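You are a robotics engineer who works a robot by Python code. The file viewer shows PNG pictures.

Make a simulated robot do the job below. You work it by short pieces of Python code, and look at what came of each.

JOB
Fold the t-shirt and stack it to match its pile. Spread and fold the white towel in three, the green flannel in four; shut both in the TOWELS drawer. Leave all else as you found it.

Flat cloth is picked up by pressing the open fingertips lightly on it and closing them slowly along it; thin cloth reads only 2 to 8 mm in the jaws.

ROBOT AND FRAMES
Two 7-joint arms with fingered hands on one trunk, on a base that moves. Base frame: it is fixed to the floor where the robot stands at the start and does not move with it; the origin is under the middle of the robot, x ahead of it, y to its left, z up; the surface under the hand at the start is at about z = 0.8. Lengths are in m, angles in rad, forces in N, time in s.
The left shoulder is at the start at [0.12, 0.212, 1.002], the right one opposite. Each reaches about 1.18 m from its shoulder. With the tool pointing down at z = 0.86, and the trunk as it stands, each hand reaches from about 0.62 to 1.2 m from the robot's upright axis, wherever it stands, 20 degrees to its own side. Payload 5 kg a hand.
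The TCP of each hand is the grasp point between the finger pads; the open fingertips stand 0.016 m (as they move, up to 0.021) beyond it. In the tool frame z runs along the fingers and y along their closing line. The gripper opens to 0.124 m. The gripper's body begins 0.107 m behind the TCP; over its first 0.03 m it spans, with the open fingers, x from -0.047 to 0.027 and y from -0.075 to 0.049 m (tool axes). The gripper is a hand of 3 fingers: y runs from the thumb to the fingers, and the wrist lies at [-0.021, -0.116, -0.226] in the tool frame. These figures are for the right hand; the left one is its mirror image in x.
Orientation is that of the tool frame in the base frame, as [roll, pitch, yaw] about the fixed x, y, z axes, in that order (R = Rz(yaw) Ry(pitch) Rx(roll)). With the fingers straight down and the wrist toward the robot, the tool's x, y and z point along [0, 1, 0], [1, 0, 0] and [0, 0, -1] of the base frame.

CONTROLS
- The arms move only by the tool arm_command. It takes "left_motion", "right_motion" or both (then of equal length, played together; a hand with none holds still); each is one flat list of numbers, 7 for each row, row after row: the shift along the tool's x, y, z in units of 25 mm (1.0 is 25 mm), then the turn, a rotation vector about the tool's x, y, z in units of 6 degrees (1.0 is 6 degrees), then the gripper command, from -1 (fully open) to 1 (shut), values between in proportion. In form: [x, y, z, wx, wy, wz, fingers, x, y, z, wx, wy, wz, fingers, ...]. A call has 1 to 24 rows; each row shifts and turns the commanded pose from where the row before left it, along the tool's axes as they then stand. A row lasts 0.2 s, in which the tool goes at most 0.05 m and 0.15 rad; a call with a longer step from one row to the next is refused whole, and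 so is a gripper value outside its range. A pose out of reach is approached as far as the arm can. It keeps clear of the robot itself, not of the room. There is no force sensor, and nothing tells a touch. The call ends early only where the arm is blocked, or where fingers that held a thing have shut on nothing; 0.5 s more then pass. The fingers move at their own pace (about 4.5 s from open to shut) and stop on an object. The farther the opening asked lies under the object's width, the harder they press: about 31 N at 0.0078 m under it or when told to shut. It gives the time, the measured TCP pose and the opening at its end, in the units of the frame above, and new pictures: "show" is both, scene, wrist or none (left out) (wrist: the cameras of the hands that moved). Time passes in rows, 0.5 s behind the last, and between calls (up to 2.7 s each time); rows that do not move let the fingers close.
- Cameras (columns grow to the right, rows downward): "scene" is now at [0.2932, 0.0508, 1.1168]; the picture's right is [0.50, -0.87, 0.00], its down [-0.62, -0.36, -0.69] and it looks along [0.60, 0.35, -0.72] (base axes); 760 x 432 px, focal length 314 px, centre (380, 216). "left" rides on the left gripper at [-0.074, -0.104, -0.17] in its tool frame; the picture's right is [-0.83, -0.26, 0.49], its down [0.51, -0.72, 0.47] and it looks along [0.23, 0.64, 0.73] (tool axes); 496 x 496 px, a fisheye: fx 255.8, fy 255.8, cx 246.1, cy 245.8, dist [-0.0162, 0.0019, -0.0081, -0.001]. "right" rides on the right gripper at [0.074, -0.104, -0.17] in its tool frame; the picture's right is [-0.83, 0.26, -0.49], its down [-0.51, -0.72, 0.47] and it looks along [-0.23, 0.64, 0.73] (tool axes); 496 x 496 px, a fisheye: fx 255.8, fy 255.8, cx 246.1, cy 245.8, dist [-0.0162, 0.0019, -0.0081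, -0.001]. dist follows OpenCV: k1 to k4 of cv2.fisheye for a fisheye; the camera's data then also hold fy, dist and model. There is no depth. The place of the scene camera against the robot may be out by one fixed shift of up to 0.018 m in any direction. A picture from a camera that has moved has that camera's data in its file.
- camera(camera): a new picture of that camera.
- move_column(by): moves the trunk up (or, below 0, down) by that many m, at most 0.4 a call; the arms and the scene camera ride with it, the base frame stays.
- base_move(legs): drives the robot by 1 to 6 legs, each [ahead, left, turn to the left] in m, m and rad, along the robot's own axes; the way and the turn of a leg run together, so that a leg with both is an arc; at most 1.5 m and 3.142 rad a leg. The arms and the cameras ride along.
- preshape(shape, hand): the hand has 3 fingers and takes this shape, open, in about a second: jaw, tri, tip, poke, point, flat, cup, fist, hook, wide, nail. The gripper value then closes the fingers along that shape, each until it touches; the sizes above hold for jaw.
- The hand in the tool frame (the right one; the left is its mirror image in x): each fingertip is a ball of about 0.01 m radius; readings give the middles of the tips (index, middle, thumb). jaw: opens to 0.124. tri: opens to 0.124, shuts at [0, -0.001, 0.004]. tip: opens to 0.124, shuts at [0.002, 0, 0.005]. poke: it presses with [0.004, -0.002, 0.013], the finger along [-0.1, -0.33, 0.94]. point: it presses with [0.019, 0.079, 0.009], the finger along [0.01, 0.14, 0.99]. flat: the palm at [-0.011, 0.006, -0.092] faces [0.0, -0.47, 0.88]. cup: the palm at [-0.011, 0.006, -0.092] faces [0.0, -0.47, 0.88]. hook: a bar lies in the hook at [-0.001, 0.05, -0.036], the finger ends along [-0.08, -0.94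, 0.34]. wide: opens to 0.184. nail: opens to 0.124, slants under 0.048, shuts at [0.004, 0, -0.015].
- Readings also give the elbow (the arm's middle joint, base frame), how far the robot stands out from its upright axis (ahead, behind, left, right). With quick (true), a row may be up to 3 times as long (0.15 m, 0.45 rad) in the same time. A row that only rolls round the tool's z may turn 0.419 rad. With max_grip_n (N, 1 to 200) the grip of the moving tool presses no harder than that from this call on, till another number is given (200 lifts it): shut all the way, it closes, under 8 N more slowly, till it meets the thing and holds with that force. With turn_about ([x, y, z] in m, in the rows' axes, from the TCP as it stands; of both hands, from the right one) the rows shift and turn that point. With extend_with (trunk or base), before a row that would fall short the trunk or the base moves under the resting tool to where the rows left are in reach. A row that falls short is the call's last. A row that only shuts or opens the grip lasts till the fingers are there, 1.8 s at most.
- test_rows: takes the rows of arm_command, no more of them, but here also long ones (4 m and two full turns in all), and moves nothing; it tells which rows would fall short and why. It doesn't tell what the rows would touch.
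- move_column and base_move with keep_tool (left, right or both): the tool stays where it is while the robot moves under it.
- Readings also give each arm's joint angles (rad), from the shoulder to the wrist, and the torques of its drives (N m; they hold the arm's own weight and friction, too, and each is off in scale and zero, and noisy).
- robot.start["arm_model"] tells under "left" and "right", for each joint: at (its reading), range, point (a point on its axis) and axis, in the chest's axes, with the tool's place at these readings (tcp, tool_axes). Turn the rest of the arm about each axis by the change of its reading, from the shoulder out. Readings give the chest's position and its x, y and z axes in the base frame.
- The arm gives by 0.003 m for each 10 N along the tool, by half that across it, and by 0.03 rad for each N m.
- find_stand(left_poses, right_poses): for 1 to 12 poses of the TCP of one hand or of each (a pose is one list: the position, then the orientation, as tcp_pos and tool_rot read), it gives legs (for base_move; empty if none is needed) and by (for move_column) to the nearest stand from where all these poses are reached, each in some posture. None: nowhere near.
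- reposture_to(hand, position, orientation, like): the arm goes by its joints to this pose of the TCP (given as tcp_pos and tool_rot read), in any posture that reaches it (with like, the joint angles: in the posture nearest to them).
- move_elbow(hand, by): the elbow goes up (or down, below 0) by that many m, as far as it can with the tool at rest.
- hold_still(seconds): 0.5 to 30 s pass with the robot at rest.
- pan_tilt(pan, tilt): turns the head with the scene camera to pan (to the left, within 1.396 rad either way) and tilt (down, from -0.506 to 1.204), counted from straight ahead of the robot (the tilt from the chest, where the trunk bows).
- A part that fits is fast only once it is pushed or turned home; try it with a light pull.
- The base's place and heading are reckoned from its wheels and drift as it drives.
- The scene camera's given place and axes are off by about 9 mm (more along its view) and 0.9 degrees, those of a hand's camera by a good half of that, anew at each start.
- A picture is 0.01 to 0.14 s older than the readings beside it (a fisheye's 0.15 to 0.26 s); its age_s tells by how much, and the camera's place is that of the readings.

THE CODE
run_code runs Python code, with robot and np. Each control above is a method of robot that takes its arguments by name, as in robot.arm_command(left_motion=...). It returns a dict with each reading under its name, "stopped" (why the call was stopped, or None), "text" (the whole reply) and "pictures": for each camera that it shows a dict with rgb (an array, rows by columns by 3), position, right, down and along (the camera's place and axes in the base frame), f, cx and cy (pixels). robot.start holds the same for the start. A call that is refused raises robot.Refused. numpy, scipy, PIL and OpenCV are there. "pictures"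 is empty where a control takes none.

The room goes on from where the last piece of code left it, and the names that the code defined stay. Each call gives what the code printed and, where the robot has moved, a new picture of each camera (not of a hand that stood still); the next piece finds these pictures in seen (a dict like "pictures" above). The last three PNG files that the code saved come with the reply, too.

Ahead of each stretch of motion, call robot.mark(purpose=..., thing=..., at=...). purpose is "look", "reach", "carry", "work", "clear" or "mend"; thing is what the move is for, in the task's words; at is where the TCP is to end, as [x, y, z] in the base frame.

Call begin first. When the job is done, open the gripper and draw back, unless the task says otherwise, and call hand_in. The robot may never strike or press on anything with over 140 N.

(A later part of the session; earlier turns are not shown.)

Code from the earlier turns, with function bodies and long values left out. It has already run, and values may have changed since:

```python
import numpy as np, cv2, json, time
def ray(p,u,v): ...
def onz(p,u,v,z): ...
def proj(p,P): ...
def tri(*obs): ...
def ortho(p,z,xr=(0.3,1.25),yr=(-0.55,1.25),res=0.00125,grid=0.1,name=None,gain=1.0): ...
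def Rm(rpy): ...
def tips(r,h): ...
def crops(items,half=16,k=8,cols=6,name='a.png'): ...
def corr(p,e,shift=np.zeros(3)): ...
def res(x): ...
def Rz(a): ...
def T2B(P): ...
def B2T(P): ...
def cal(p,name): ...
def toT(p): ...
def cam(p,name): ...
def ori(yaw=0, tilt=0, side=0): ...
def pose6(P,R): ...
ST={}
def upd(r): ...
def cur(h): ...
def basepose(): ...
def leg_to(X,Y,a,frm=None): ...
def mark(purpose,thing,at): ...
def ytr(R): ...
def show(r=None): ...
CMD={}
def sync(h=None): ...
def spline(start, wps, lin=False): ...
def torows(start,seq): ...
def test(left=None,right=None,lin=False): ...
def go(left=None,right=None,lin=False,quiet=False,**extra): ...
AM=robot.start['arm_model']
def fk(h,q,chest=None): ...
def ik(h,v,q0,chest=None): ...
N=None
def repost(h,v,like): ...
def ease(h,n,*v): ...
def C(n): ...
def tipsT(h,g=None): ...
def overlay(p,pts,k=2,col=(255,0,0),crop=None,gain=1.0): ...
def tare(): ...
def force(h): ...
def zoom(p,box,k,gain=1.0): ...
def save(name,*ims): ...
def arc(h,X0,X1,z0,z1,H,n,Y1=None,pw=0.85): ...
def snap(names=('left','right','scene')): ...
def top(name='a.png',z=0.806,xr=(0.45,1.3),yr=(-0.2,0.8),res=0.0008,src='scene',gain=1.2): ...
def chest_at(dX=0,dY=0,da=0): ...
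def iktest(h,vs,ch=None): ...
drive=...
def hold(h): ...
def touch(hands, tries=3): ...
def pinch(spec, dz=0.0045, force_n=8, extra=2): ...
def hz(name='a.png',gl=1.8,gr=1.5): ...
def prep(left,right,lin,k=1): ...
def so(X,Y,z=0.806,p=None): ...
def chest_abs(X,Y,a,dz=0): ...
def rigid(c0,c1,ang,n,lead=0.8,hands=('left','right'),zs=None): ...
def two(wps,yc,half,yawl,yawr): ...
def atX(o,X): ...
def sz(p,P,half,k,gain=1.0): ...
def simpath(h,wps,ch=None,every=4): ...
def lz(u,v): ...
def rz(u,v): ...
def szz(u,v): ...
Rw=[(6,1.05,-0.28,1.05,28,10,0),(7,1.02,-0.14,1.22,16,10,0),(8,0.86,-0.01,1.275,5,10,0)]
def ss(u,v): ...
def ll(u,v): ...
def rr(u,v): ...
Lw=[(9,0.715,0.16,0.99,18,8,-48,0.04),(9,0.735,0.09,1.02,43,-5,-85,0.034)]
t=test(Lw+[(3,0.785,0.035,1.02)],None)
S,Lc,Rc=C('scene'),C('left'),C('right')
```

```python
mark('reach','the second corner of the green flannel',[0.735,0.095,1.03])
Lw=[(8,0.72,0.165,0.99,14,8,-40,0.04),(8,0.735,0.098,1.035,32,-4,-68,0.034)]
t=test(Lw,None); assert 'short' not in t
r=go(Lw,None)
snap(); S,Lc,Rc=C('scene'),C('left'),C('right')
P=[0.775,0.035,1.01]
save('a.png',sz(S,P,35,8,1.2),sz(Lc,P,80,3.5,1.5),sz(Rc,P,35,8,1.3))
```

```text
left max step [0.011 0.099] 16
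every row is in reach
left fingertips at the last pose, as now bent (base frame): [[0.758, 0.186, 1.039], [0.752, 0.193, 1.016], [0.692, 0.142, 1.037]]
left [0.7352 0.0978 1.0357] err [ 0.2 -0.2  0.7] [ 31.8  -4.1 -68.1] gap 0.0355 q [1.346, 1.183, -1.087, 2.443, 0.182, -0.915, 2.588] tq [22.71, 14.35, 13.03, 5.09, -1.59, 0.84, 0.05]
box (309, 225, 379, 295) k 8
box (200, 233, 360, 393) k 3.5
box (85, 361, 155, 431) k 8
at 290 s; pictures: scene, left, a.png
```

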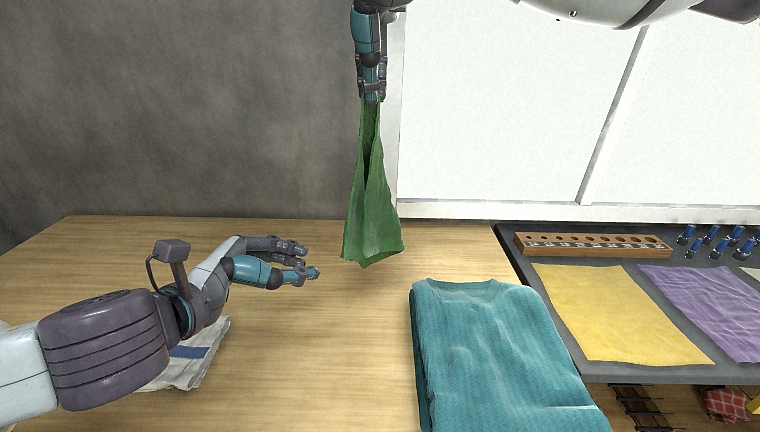

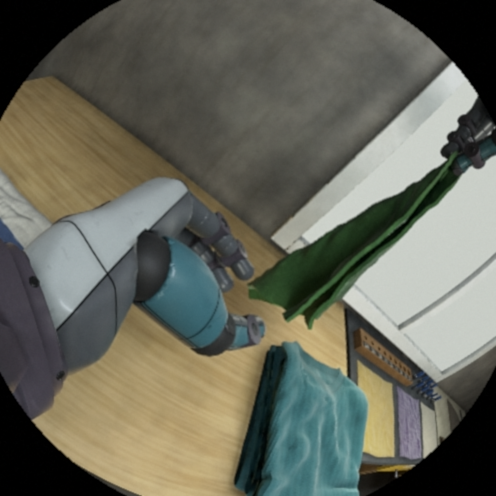

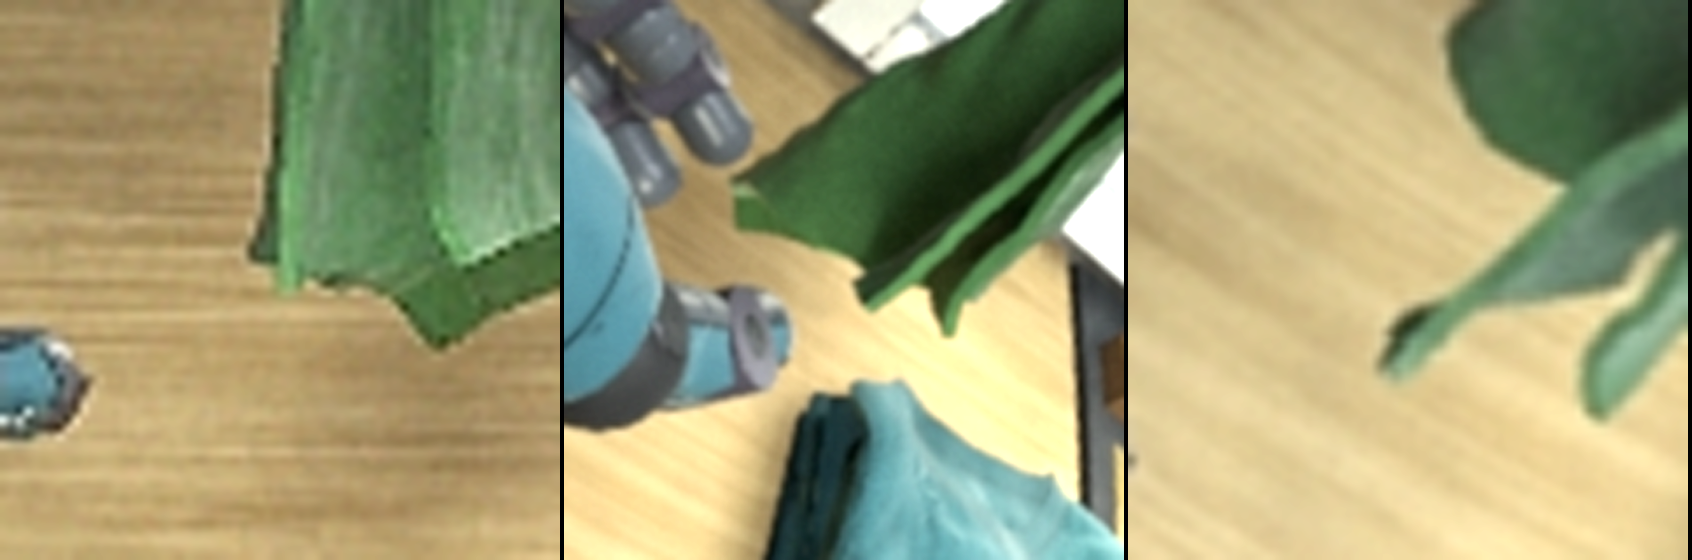

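```python
def ss(u,v): return (S,309+u/8,225+v/8)
def ll(u,v): return (Lc,200+(u-564)/3.5,233+v/3.5)
def rr(u,v): return (Rc,85+(u-1128)/8,361+v/8)
print('B',tri(ss(288,293),ll(872,308),rr(1392,375)))
print('knee',tri(ss(252,260),ll(855,287),rr(1395,325)))
print('C',tri(ss(468,265),ll(948,335),rr(1600,415)))
print('Bin',tri(ss(385,292),rr(1625,285)))
# side hem: intersect the scene ray with the hem line in the left picture
for v in (220,150,50):
    best=None
    for t in np.linspace(0,1,200):
        u2,v2=872+(1120-872)*t,305+(70-305)*t
        p,e=tri(ss(287+ (293-v)*0.03,v),ll(u2,v2))
        if best is None or e[0]<best[1]: best=(p,e[0])
    print('hem',best)
print(tipsT('left'))
```

```text
B (array([0.7562, 0.0315, 1.0227]), [0.0005, 0.0019, 0.0018])
knee (array([0.7645, 0.0373, 1.0221]), [0.0033, 0.002, 0.0038])
C (array([ 0.7709, -0.0061,  1.0186]), [0.0001, 0.0026, 0.0026])
Bin (array([0.799 , 0.0043, 0.991 ]), [0.0102, 0.0102])
hem (array([0.7647, 0.0317, 1.035 ]), 0.0001)
hem (array([0.7699, 0.0312, 1.0494]), 0.0001)
hem (array([0.7768, 0.0305, 1.0704]), 0.0)
[[0.7632 0.105  1.0403]
 [0.7564 0.1124 1.0177]
 [0.7132 0.0805 1.0366]]
at 290 s; pictures: none, as the robot has not moved
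```

```python
mark('reach','the second corner of the green flannel',[0.779,0.032,1.031])
Lw=[(4,0.733,0.05,1.034,44,-4,-66,0.04),(5,0.779,0.032,1.031,46,-4,-66,0.04)]
t=test(Lw,None); assert 'short' not in t
r=go(Lw,None)
snap(); S,Lc,Rc=C('scene'),C('left'),C('right')
P=[0.775,0.035,1.02]
save('a.png',sz(S,P,35,8,1.2),sz(Lc,P,70,4,1.7),sz(Rc,P,35,8,1.3)); print(tipsT('left'))
```

```text
left max step [0.015 0.071] 9
every row is in reach
left fingertips at the last pose, as now bent (base frame): [[0.795, 0.123, 1.036], [0.787, 0.128, 1.014], [0.756, 0.083, 1.032]]
left [0.7788 0.0318 1.0313] err [-0.2 -0.2  0.3] [ 46.1  -4.  -66.1] gap 0.0401 q [1.395, 0.829, -1.121, 2.379, 0.065, -1.422, 2.599] tq [28.97, 6.82, 12.79, 5.87, -1.93, 0.59, 0.1]
box (309, 221, 379, 291) k 8
box (159, 231, 299, 371) k 4
box (85, 361, 155, 431) k 8
[[0.8055 0.0475 1.0351]
 [0.7964 0.053  1.0127]
 [0.7595 0.0073 1.0327]]
at 293 s; pictures: scene, left, a.png
```

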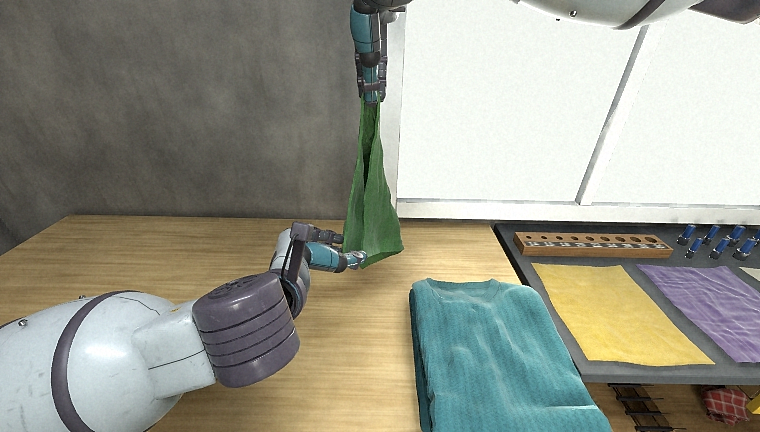

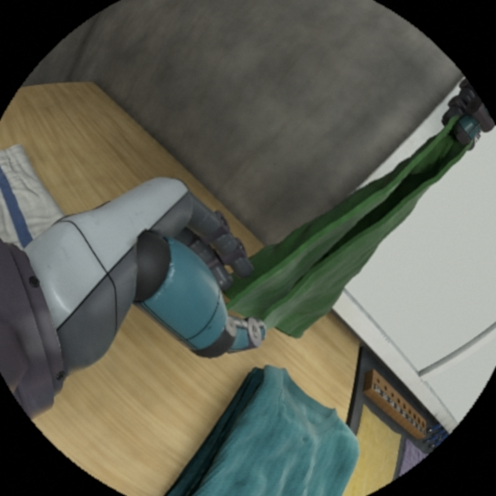

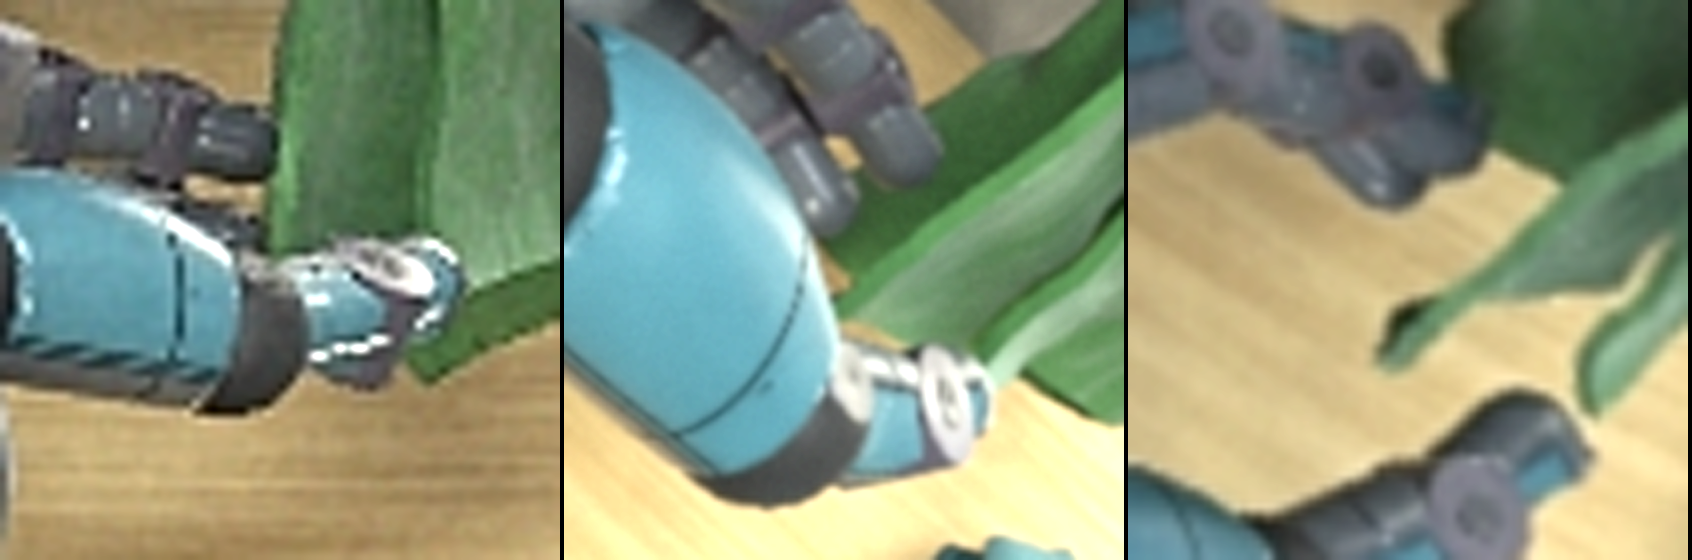

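```python
mark('work','spread the green flannel',[0.781,0.030,1.031])
r=go([(8,0.781,0.030,1.031,N,N,N,0.0),(2,)],None,lin=True,max_grip_n=10)
print(ST['left_fingertips'])
snap(); S,Lc,Rc=C('scene'),C('left'),C('right')
P=[0.775,0.035,1.02]
save('a.png',sz(S,P,35,8,1.2),sz(Lc,P,70,4,1.7),sz(Rc,P,35,8,1.3))
print({k:v for k,v in ST.items() if 'stand' in k or 'chest' in k})
```

```text
left [0.7808 0.0307 1.031 ] err [-0.2  0.7  0. ] [ 46.1  -4.  -66.1] gap 0.006 q [1.41, 0.829, -1.134, 2.374, 0.066, -1.422, 2.608] tq [29.55, 7.08, 13.01, 5.68, -1.76, 0.74, 0.05]
[[-0.0085, 0.0108, 0.0035], [0.0161, 0.0116, 0.0044], [-0.0006, -0.0102, 0.0017]]
box (309, 220, 379, 290) k 8
box (157, 231, 297, 371) k 4
box (85, 361, 155, 431) k 8
{'stands out': [0.83, 0.27, 0.63, 0.5], 'chest position': [0.1445, -0.0088, 1.2268], 'chest axes': [[0.8718, 0.0837, -0.4827], [-0.0955, 0.9954, 0.0], [0.4805, 0.0461, 0.8758]]}
at 298 s; pictures: scene, left, a.png
```

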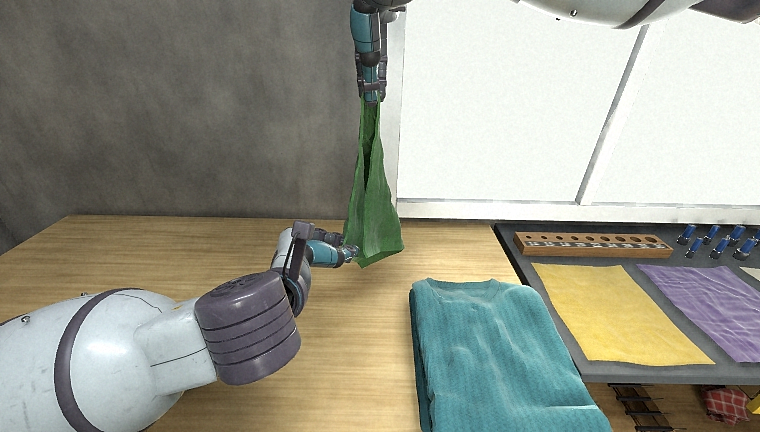

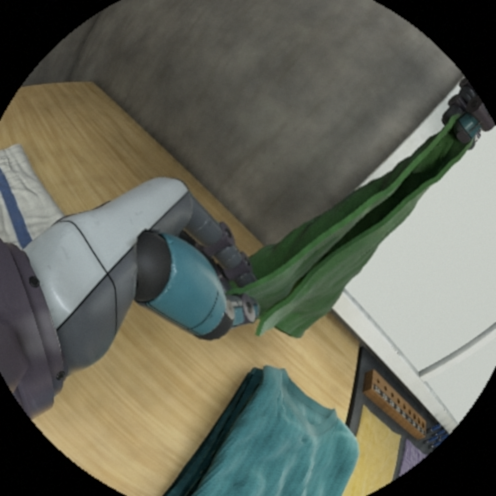

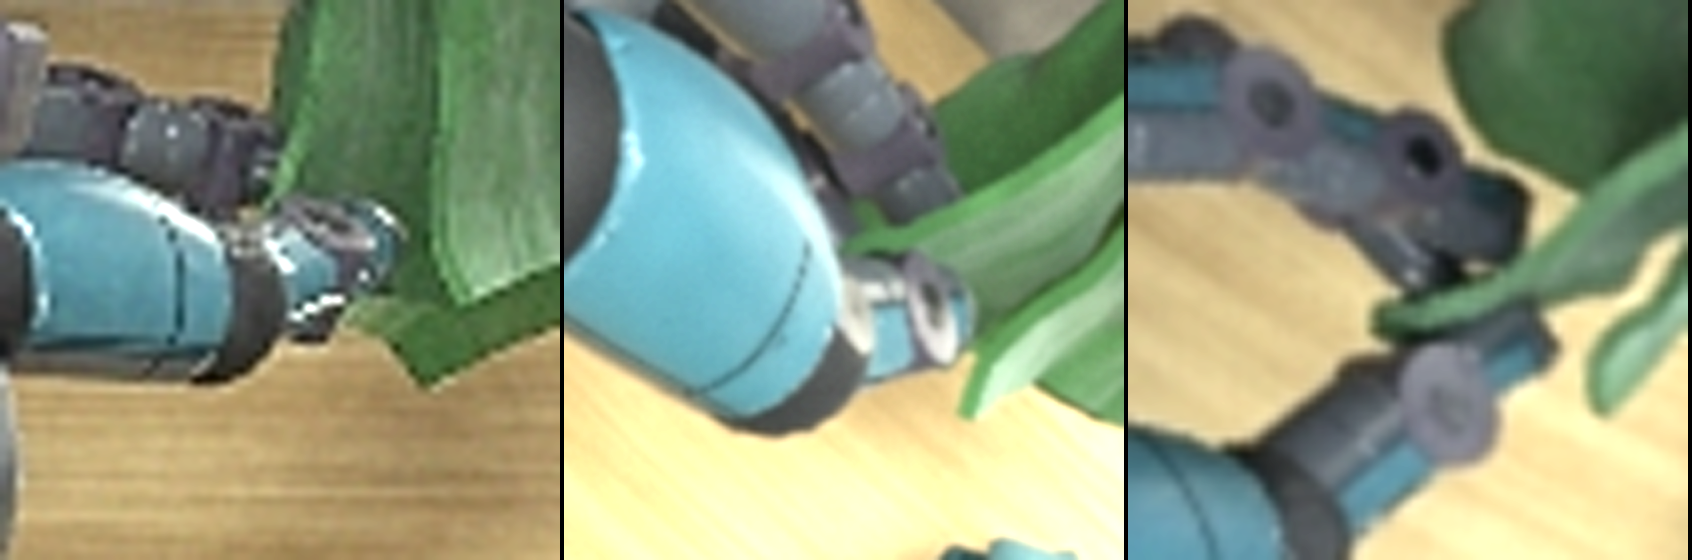

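```python
def loc(c,psi,s,t):
    a=np.radians(psi); return np.array(c)+s*np.array([np.cos(a),np.sin(a)])+t*np.array([-np.sin(a),np.cos(a)])
def pair(c,psi,wps,half,sl,sr,dyl=0,dyr=0):
    Lw=[(w[0],*loc(c,psi,w[1],half),w[2],psi+dyl,w[3],sl) for w in wps]
    Rw=[(w[0],*loc(c,psi,w[1],-half),w[2],psi+dyr,w[3],sr) for w in wps]
    return Lw,Rw
def sim2(h,wps,ch,q=None,start=None,pr=True):
    st=CMD[h] if start is None else start
    Q=spline(st,wps); q=np.array(ST[h+'_joint angles']) if q is None else q
    marks=set(np.cumsum([w[0] for w in wps])-1); worst=0
    lo,hi=np.array(AM[h]['range']).T
    for i,v in enumerate(Q):
        q,ep,er=ik(h,v,q,ch); worst=max(worst,ep+er*0.1)
        if i in marks and pr:
            P,A,J,pt=fk(h,q,ch); cam=P+A@np.array([0.074 if h=='right' else -0.074,-0.104,-0.17])
            print(h[0],v[:6].round(2),q.round(2),'m',round(min((q-lo).min(),(hi-q).min()),2),'elb',pt[3].round(2),'wr',pt[5].round(2),'cam',cam.round(2))
    print('worst',round(worst,4)); return q,Q[-1]
c=(0.93,0.15)
w1=[(20,-0.17,1.12,10),(12,0.13,0.835,0),(6,0.0,0.94,15),(6,-0.135,0.835,42)]
for base in [(0.082,-0.018,0),(0.1,0.25,-0.35)]:
    print('== base',base); ch=chest_abs(*base)
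    Lw,Rw=pair(c,-45,w1,0.128,-30,30)
    ql,vl=sim2('left',Lw,ch); qr,vr=sim2('right',Rw,ch)
c2=loc(c,-45,-0.075,0)
w2=[(25,0.13,0.82,-4),(8,0.0,0.96,18),(8,-0.135,0.84,40)]
for base in [(0.082,-0.018,0),(0.1,-0.05,0.3)]:
    print('== second, base',base); ch=chest_abs(*base)
    Lw,Rw=pair(c2,45,w2,0.052,-10,10,-10,10)
    sim2('left',Lw,ch,ql,vl); sim2('right',Rw,ch,qr,vr)
```

```text
== base (0.082, -0.018, 0)
l [  0.9    0.36   1.12 -45.    10.   -30.  ] [ 1.83  0.94 -0.96  1.11  2.13 -1.47 -0.47] m 0.54 elb [0.46 0.56 1.16] wr [0.89 0.56 1.28] cam [0.82 0.47 1.28]
l [  1.11   0.15   0.84 -45.     0.   -30.  ] [ 1.84  0.2  -1.11  0.16  1.94 -1.19 -0.84] m 0.12 elb [0.63 0.25 1.12] wr [1.06 0.31 1.03] cam [1.   0.22 1.02]
l [  1.02   0.24   0.94 -45.    15.   -30.  ] [ 1.72  0.58 -0.94  0.71  2.06 -1.31 -0.77] m 0.67 elb [0.56 0.43 1.09] wr [1.   0.45 1.09] cam [0.93 0.36 1.09]
l [  0.93   0.34   0.84 -45.    42.   -30.  ] [ 1.28  0.73 -0.61  0.83  2.41 -1.32 -1.29] m 0.45 elb [0.44 0.49 0.97] wr [0.87 0.58 0.89] cam [0.8  0.49 0.9 ]
worst 0.0438
r [  0.72   0.18   1.12 -45.    10.    30.  ] [ 2.3   0.08 -1.61  1.99  0.94 -1.97  2.68] m 0.03 elb [ 0.63 -0.24  1.32] wr [0.52 0.19 1.28] cam [0.61 0.26 1.28]
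r [  0.93  -0.03   0.84 -45.     0.    30.  ] [ 2.    0.49 -1.9   1.72  0.59 -1.26  2.52] m 0.48 elb [ 0.6  -0.43  1.17] wr [ 0.76 -0.04  1.02] cam [0.84 0.03 1.02]
r [  0.84   0.06   0.94 -45.    15.    30.  ] [ 2.12  0.3  -1.9   1.93  0.56 -1.71  2.63] m 0.3 elb [ 0.63 -0.34  1.23] wr [0.63 0.08 1.09] cam [0.72 0.15 1.09]
r [  0.74   0.15   0.84 -45.    42.    30.  ] [ 2.16 -0.29 -2.37  1.75  0.67 -1.98  2.97] m 0.03 elb [ 0.61 -0.07  1.23] wr [0.51 0.21 0.9 ] cam [0.59 0.28 0.91]
worst 0.0086
== base (0.1, 0.25, -0.35)
l [  0.9    0.36   1.12 -45.    10.   -30.  ] [ 1.65  1.32 -0.92  1.7   2.08 -1.04 -0.06] m 0.79 elb [0.53 0.8  1.18] wr [0.89 0.56 1.28] cam [0.82 0.47 1.28]
l [  1.11   0.15   0.84 -45.     0.   -30.  ] [ 1.72  0.47 -1.08  0.54  1.89 -1.09 -0.47] m 0.51 elb [0.7  0.45 1.08] wr [1.12 0.32 1.02] cam [1.05 0.24 1.02]
l [  1.02   0.24   0.94 -45.    15.   -30.  ] [ 1.52  0.95 -0.96  1.34  1.99 -0.86 -0.32] m 0.88 elb [0.62 0.68 1.07] wr [1.   0.45 1.09] cam [0.93 0.36 1.09]
l [  0.93   0.34   0.84 -45.    42.   -30.  ] [ 0.73  0.98 -0.35  1.51  2.52 -0.71 -1.21] m 0.35 elb [0.47 0.75 0.96] wr [0.87 0.58 0.89] cam [0.8  0.49 0.9 ]
worst 0.0
r [  0.72   0.18   1.12 -45.    10.    30.  ] [ 2.25  0.33 -1.56  2.25  0.81 -1.76  2.42] m 0.24 elb [ 0.49 -0.25  1.3 ] wr [0.52 0.19 1.28] cam [0.61 0.26 1.28]
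r [  0.93  -0.03   0.84 -45.     0.    30.  ] [ 1.93  0.51 -1.78  1.61  0.6  -0.96  2.13] m 0.78 elb [ 0.43 -0.32  1.15] wr [ 0.76 -0.04  1.02] cam [0.84 0.03 1.02]
r [  0.84   0.06   0.94 -45.    15.    30.  ] [ 2.02  0.48 -1.8   2.02  0.36 -1.41  2.31] m 0.5 elb [ 0.45 -0.31  1.18] wr [0.63 0.08 1.09] cam [0.72 0.15 1.09]
r [  0.74   0.15   0.84 -45.    42.    30.  ] [ 1.84  0.18 -2.14  2.02 -0.2  -1.95  2.45] m 0.06 elb [ 0.51 -0.19  1.09] wr [0.5  0.21 0.89] cam [0.59 0.28 0.9 ]
worst 0.0
== second, base (0.082, -0.018, 0)
l [  0.93   0.33   0.82  35.    -4.   -10.  ] [ 1.41  0.88 -0.97  1.61  0.67 -1.29  1.32] m 0.71 elb [0.43 0.54 1.03] wr [0.82 0.32 1.05] cam [0.88 0.24 1.01]
l [  0.84   0.24   0.96  35.    18.   -10.  ] [ 1.45  0.92 -1.02  2.14  0.3  -1.65  1.57] m 0.36 elb [0.42 0.55 1.05] wr [0.66 0.19 1.13] cam [0.74 0.12 1.1 ]
l [  0.74   0.14   0.84  35.    40.   -10.  ] [ 1.26  0.76 -1.4   2.21 -0.48 -1.86  1.76] m 0.15 elb [0.42 0.49 0.95] wr [0.52 0.06 0.93] cam [ 0.61 -0.    0.91]
worst 0.0
r [ 1.01  0.26  0.82 55.   -4.   10.  ] [ 1.88 -0.34 -1.68  0.16  2.05 -0.93 -0.58] m 0.06 elb [ 0.59 -0.04  1.13] wr [0.99 0.14 1.05] cam [0.91 0.21 1.01]
r [ 0.91  0.17  0.96 55.   18.   10.  ] [ 1.98 -0.25 -1.37  0.06  2.2  -1.37 -0.92] m 0.03 elb [ 0.61 -0.08  1.18] wr [1.04 0.02 1.14] cam [0.94 0.07 1.13]
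r [ 0.82  0.07  0.84 55.   40.   10.  ] [ 1.61 -0.05 -0.86  0.06  2.39 -1.63 -1.67] m 0.03 elb [ 0.6  -0.18  1.02] wr [ 0.99 -0.16  0.82] cam [ 0.88 -0.13  0.83]
worst 0.1773
== second, base (0.1, -0.05, 0.3)
l [  0.93   0.33   0.82  35.    -4.   -10.  ] [ 1.59  0.56 -1.18  1.44  0.69 -1.24  1.22] m 0.76 elb [0.41 0.5  1.03] wr [0.82 0.32 1.05] cam [0.88 0.24 1.01]
l [  0.84   0.24   0.96  35.    18.   -10.  ] [ 1.62  0.64 -1.22  2.01  0.31 -1.56  1.52] m 0.44 elb [0.39 0.53 1.05] wr [0.66 0.19 1.13] cam [0.74 0.12 1.1 ]
l [  0.74   0.14   0.84  35.    40.   -10.  ] [ 1.42  0.54 -1.59  2.13 -0.44 -1.75  1.75] m 0.25 elb [0.37 0.48 0.96] wr [0.52 0.06 0.93] cam [ 0.61 -0.    0.91]
worst 0.0
r [ 1.01  0.26  0.82 55.   -4.   10.  ] [ 2.01  0.24 -1.91  0.88  2.   -0.7  -0.13] m 0.65 elb [ 0.71 -0.17  1.17] wr [1.   0.14 1.05] cam [0.92 0.21 1.01]
r [ 0.91  0.17  0.96 55.   18.   10.  ] [ 2.28  0.7  -2.05  1.69  1.38 -0.26  0.56] m 0.52 elb [ 0.69 -0.39  1.28] wr [ 0.86 -0.01  1.13] cam [0.79 0.06 1.1 ]
r [ 0.82  0.07  0.84 55.   40.   10.  ] [ 1.22  1.   -1.14  1.94  0.3  -0.11  0.9 ] m 0.57 elb [ 0.54 -0.54  1.01] wr [ 0.74 -0.15  0.93] cam [ 0.67 -0.06  0.91]
worst 0.0088
at 298 s; pictures: none, as the robot has not moved
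```

```python
n=16; t=np.arange(1,n+1)/n; s=0.5*t+0.5*(3*t**2-2*t**3)
a,b=CMD['left'].copy(),CMD['right'].copy()
e0=a[:3]-b[:3]; e1=np.array([0,0.252,0]); m0=(a[:3]+b[:3])/2; m1=np.array([0.80,0.05,1.19])
l0=np.linalg.norm(e0); om=np.arccos(e0@e1/l0/0.252); print(l0,np.degrees(om))
QL=[];QR=[]
for u in s:
    e=(np.sin((1-u)*om)*e0/l0+np.sin(u*om)*e1/0.252)/np.sin(om)*(l0+(0.252-l0)*min(1,u*4)); m=m0+(m1-m0)*u
    QL.append(np.r_[m+e/2,a[3:6]+(np.array([-2,10,-8])-a[3:6])*u,0]); QR.append(np.r_[m-e/2,b[3:6]+(np.array([2,10,32])-b[3:6])*u,0])
QL,QR=np.array(QL),np.array(QR)
mark('work','spread the green flannel',[0.80,0.05,1.19])
t=test(QL,QR); assert 'short' not in t
r=go(QL,QR)
snap(); save('a.png',sz(C('scene'),[0.8,0.05,1.05],130,4,1.2))
```

```text
0.2595707995904009 81.13536582701136
left max step [0.018 0.102] 16
right max step [0.011 0.043] 16
every row is in reach
left fingertips at the last pose, as now bent (base frame): [[0.791, 0.243, 1.189], [0.79, 0.268, 1.186], [0.77, 0.25, 1.187]]
right fingertips at the last pose, as now bent (base frame): [[0.808, 0.014, 1.19], [0.811, -0.007, 1.177], [0.791, 0.003, 1.183]]
left [0.7998 0.1756 1.1898] err [-0.2 -0.4 -0.2] [-2.  10.1 -8. ] gap 0.006 q [2.039, 1.037, -1.127, 2.105, 1.134, -1.388, 1.042] tq [32.51, 0.3, 15.52, -2.93, -1.2, 1.26, 0.27]
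right [ 0.7996 -0.0742  1.1896] err [-0.4  1.8 -0.4] [ 2.2 10.  32.1] gap 0.0 q [2.133, 0.948, -1.339, 2.114, 1.148, -1.002, 1.412] tq [34.22, 0.03, 19.48, -2.46, -0.72, 1.4, 0.16]
box (206, 103, 466, 363) k 4
at 302 s; pictures: scene, right, left, a.png
```

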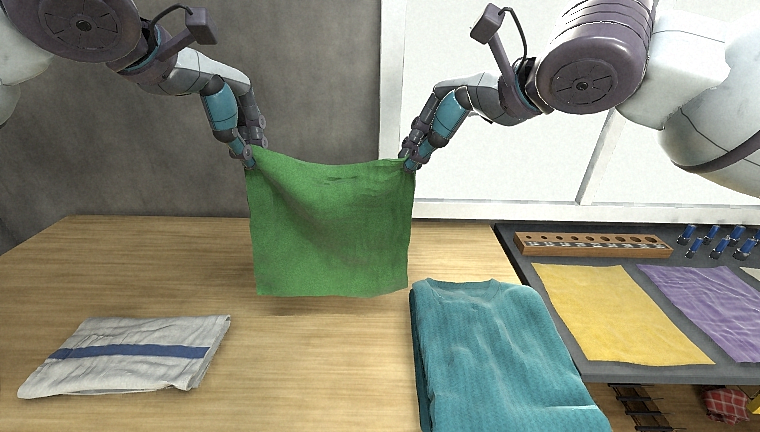

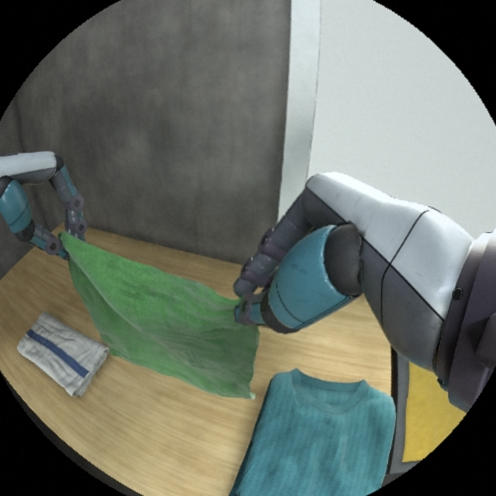

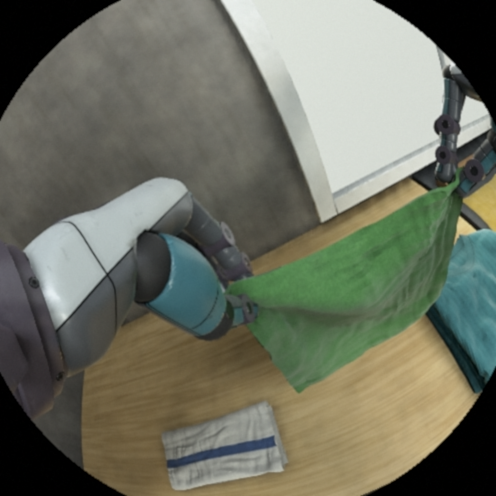

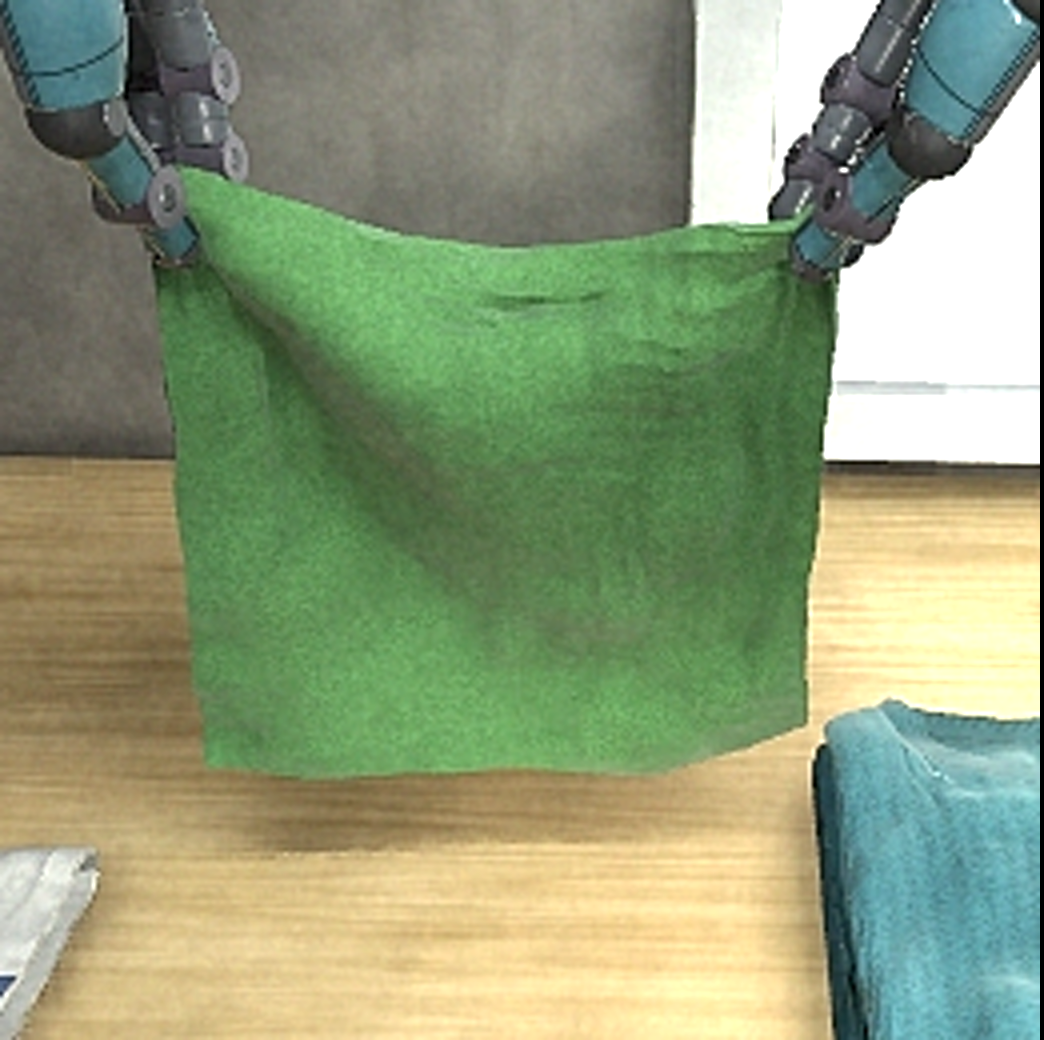

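```python
S,Lc,Rc=C('scene'),C('left'),C('right')
print(tri((S,257.25,294.75),(Lc,298.5,392)), tri((S,407.75,284),(Rc,253,398)))
mark('work','spread the green flannel',[0.84,0.27,1.19])
r=drive(0.12,0.21,0.0)
print(CMD)
upd(robot.pan_tilt(pan=0.0,tilt=0.7))
snap(); top('a.png',0.81,(0.5,1.25),(-0.2,0.7),0.0009)
```

```text
(array([0.7812, 0.2065, 0.916 ]), [0.0011, 0.0011]) (array([ 0.7947, -0.0856,  0.9356]), [0.0017, 0.0017])
base [ 0.1247  0.2083 -0.002 ] None
{'left': array([ 0.8392,  0.3994,  1.1905, -2.1263, 10.0776, -8.0315,  0.    ]), 'right': array([ 0.8389,  0.1493,  1.19  ,  1.9742, 10.0166, 32.1165,  0.    ])}
at 307 s; pictures: scene, right, left, a.png
```

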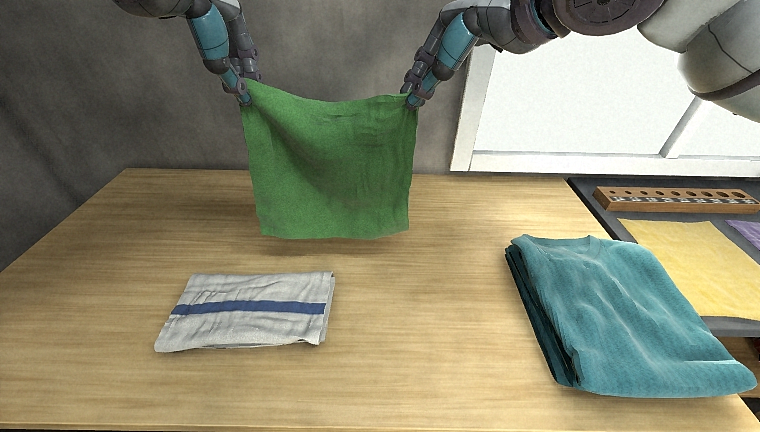

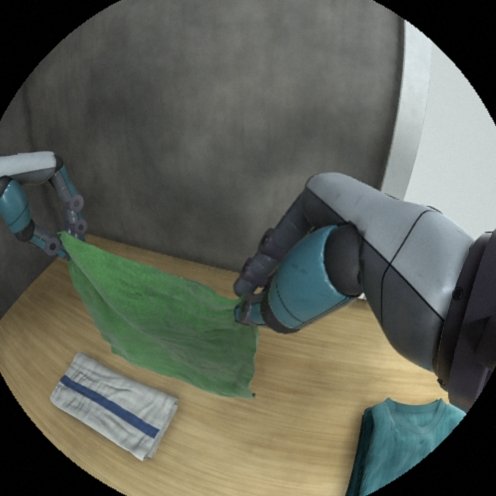

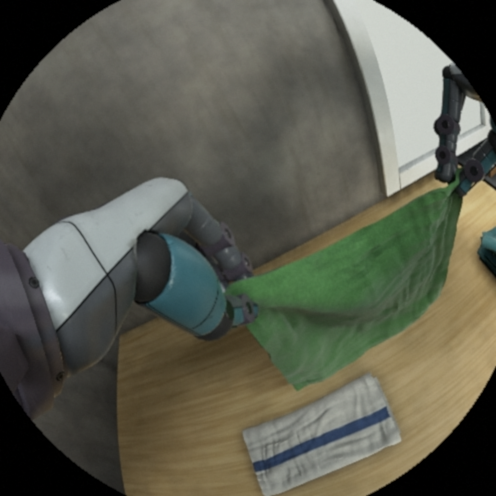

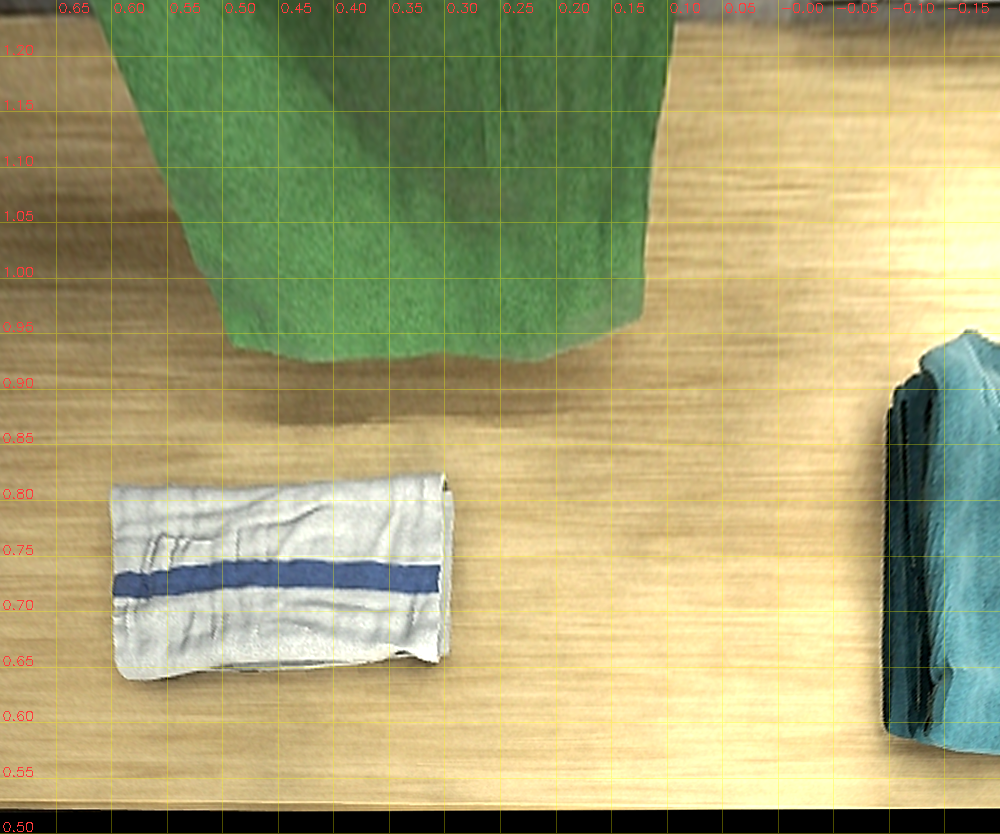

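```python
mark('work','spread the green flannel',[1.145,0.25,0.832])
Lw=[(4,0.865,0.385,1.115,-2,10,-8),(3,0.915,0.379,1.055,-2,10,-8),(5,1.02,0.378,0.955,-2,6,-8),(6,1.14,0.378,0.836,-2,2,-8)]
Rw=[(4,0.865,0.131,1.108,2,10,32),(3,0.912,0.123,1.048,2,10,32),(5,1.015,0.122,0.948,2,6,32),(6,1.133,0.122,0.836,2,2,32)]
t=test(Lw,Rw); assert 'short' not in t
r=go(Lw,Rw)
snap(); top('a.png',0.806,(0.75,1.25),(0.0,0.55),0.0006)
```

```text
left max step [0.03  0.018] 18
right max step [0.029 0.018] 18
every row is in reach
left fingertips at the last pose, as now bent (base frame): [[1.11, 0.478, 0.834], [1.108, 0.502, 0.83], [1.089, 0.485, 0.834]]
right fingertips at the last pose, as now bent (base frame): [[1.122, 0.241, 0.835], [1.122, 0.221, 0.822], [1.102, 0.231, 0.83]]
left [1.1406 0.3787 0.8349] err [ 0.6  0.7 -1.1] [-1.9  1.9 -8. ] gap 0.006 q [1.756, 0.506, -1.319, 1.03, 1.038, -0.853, 0.613] tq [51.11, 2.28, 14.4, 3.98, -0.39, 1.41, 0.27]
right [1.134  0.1225 0.8346] err [ 1.   0.5 -1.4] [ 2.2  2.  32. ] gap 0.0 q [1.77, 0.482, -1.447, 0.986, 1.541, -0.564, 0.536] tq [50.28, 3.99, 16.48, 3.3, 0.34, 1.69, 0.15]
at 312 s; pictures: scene, right, left, a.png
```

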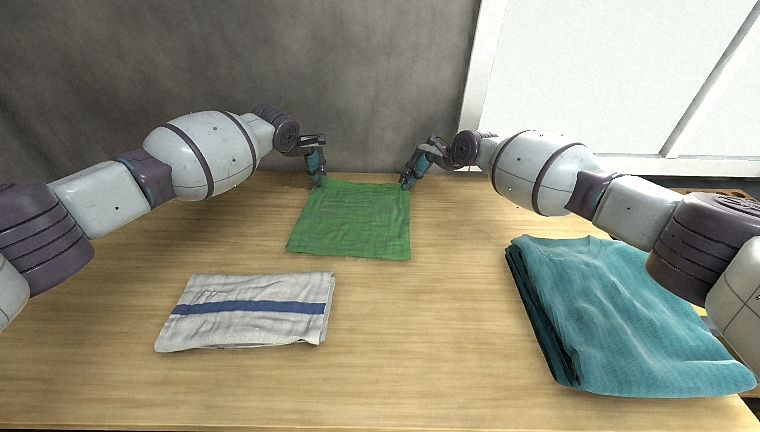

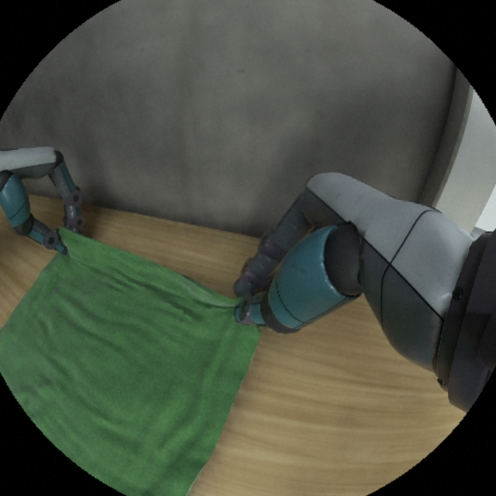

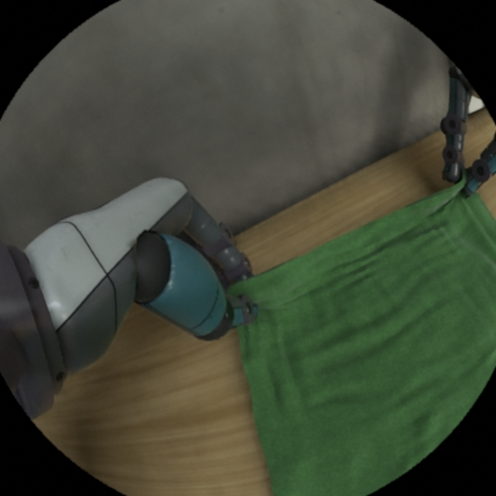

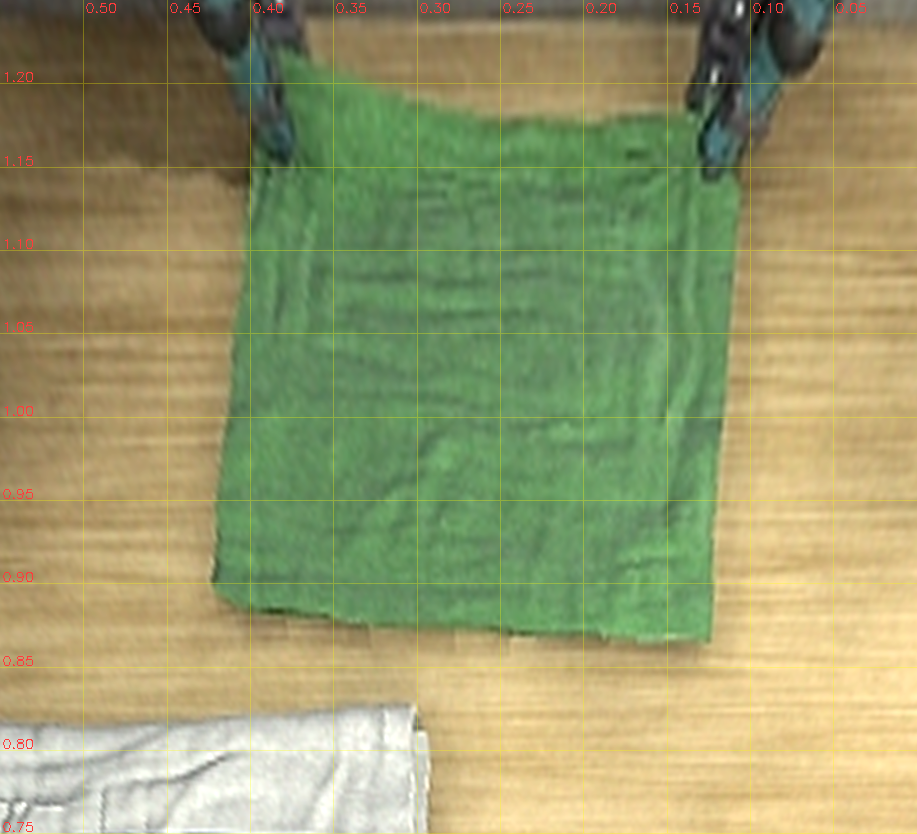

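```python
mark('work','fold the green flannel in four',[0.912,0.268,0.856])
Lw=[(4,1.10,0.383,0.895,-3,6,-8),(4,1.04,0.389,0.938,-4,14,-8),(3,1.005,0.391,0.922,-5,22,-8),(3,0.962,0.395,0.888,-6,30,-8),(4,0.925,0.397,0.855,-6,38,-8)]
Rw=[(4,1.088,0.126,0.895,0,6,32),(4,1.022,0.131,0.94,-1,14,32),(3,0.985,0.134,0.924,-2,22,32),(3,0.94,0.137,0.889,-3,30,32),(4,0.90,0.139,0.855,-3,38,32)]
t=test(Lw,Rw); assert 'short' not in t
simpath('right',Rw+[(4,0.883,0.139,0.836,-3,42,32)],every=22)
r=go(Lw,Rw)
snap(); top('a.png',0.81,(0.75,1.15),(0.0,0.55),0.0006)
save('b.png',zoom(seen['left'],(150,100,496,446),2.2,1.7),zoom(seen['right'],(0,100,346,446),2.2,1.5))
```

```text
left max step [0.021 0.048] 18
right max step [0.023 0.048] 18
every row is in reach
left fingertips at the last pose, as now bent (base frame): [[0.893, 0.475, 0.859], [0.895, 0.5, 0.856], [0.877, 0.483, 0.846]]
right fingertips at the last pose, as now bent (base frame): [[0.887, 0.235, 0.857], [0.894, 0.215, 0.846], [0.874, 0.227, 0.842]]
r [ 0.88  0.14  0.84 -3.   42.   32.  ] [ 1.    0.79 -0.97  1.96 -0.52 -0.56  1.8 ] 0.0 elb [ 0.39 -0.33  0.91]
left [0.9256 0.3975 0.8541] err [ 0.6  0.5 -0.9] [-6.1 38.1 -8. ] gap 0.006 q [1.222, 0.983, -1.096, 1.965, -0.199, -0.688, 1.491] tq [30.57, 13.66, 15.71, 7.67, -1.14, 0.54, 0.34]
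right [0.9002 0.1391 0.8542] err [ 0.2  0.1 -0.8] [-3.  38.  31.9] gap 0.0 q [1.18, 0.836, -1.114, 1.962, -0.367, -0.614, 1.819] tq [29.73, 12.83, 17.23, 9.17, -0.8, 0.42, 0.16]
at 317 s; pictures: scene, right, left, a.png, b.png
```

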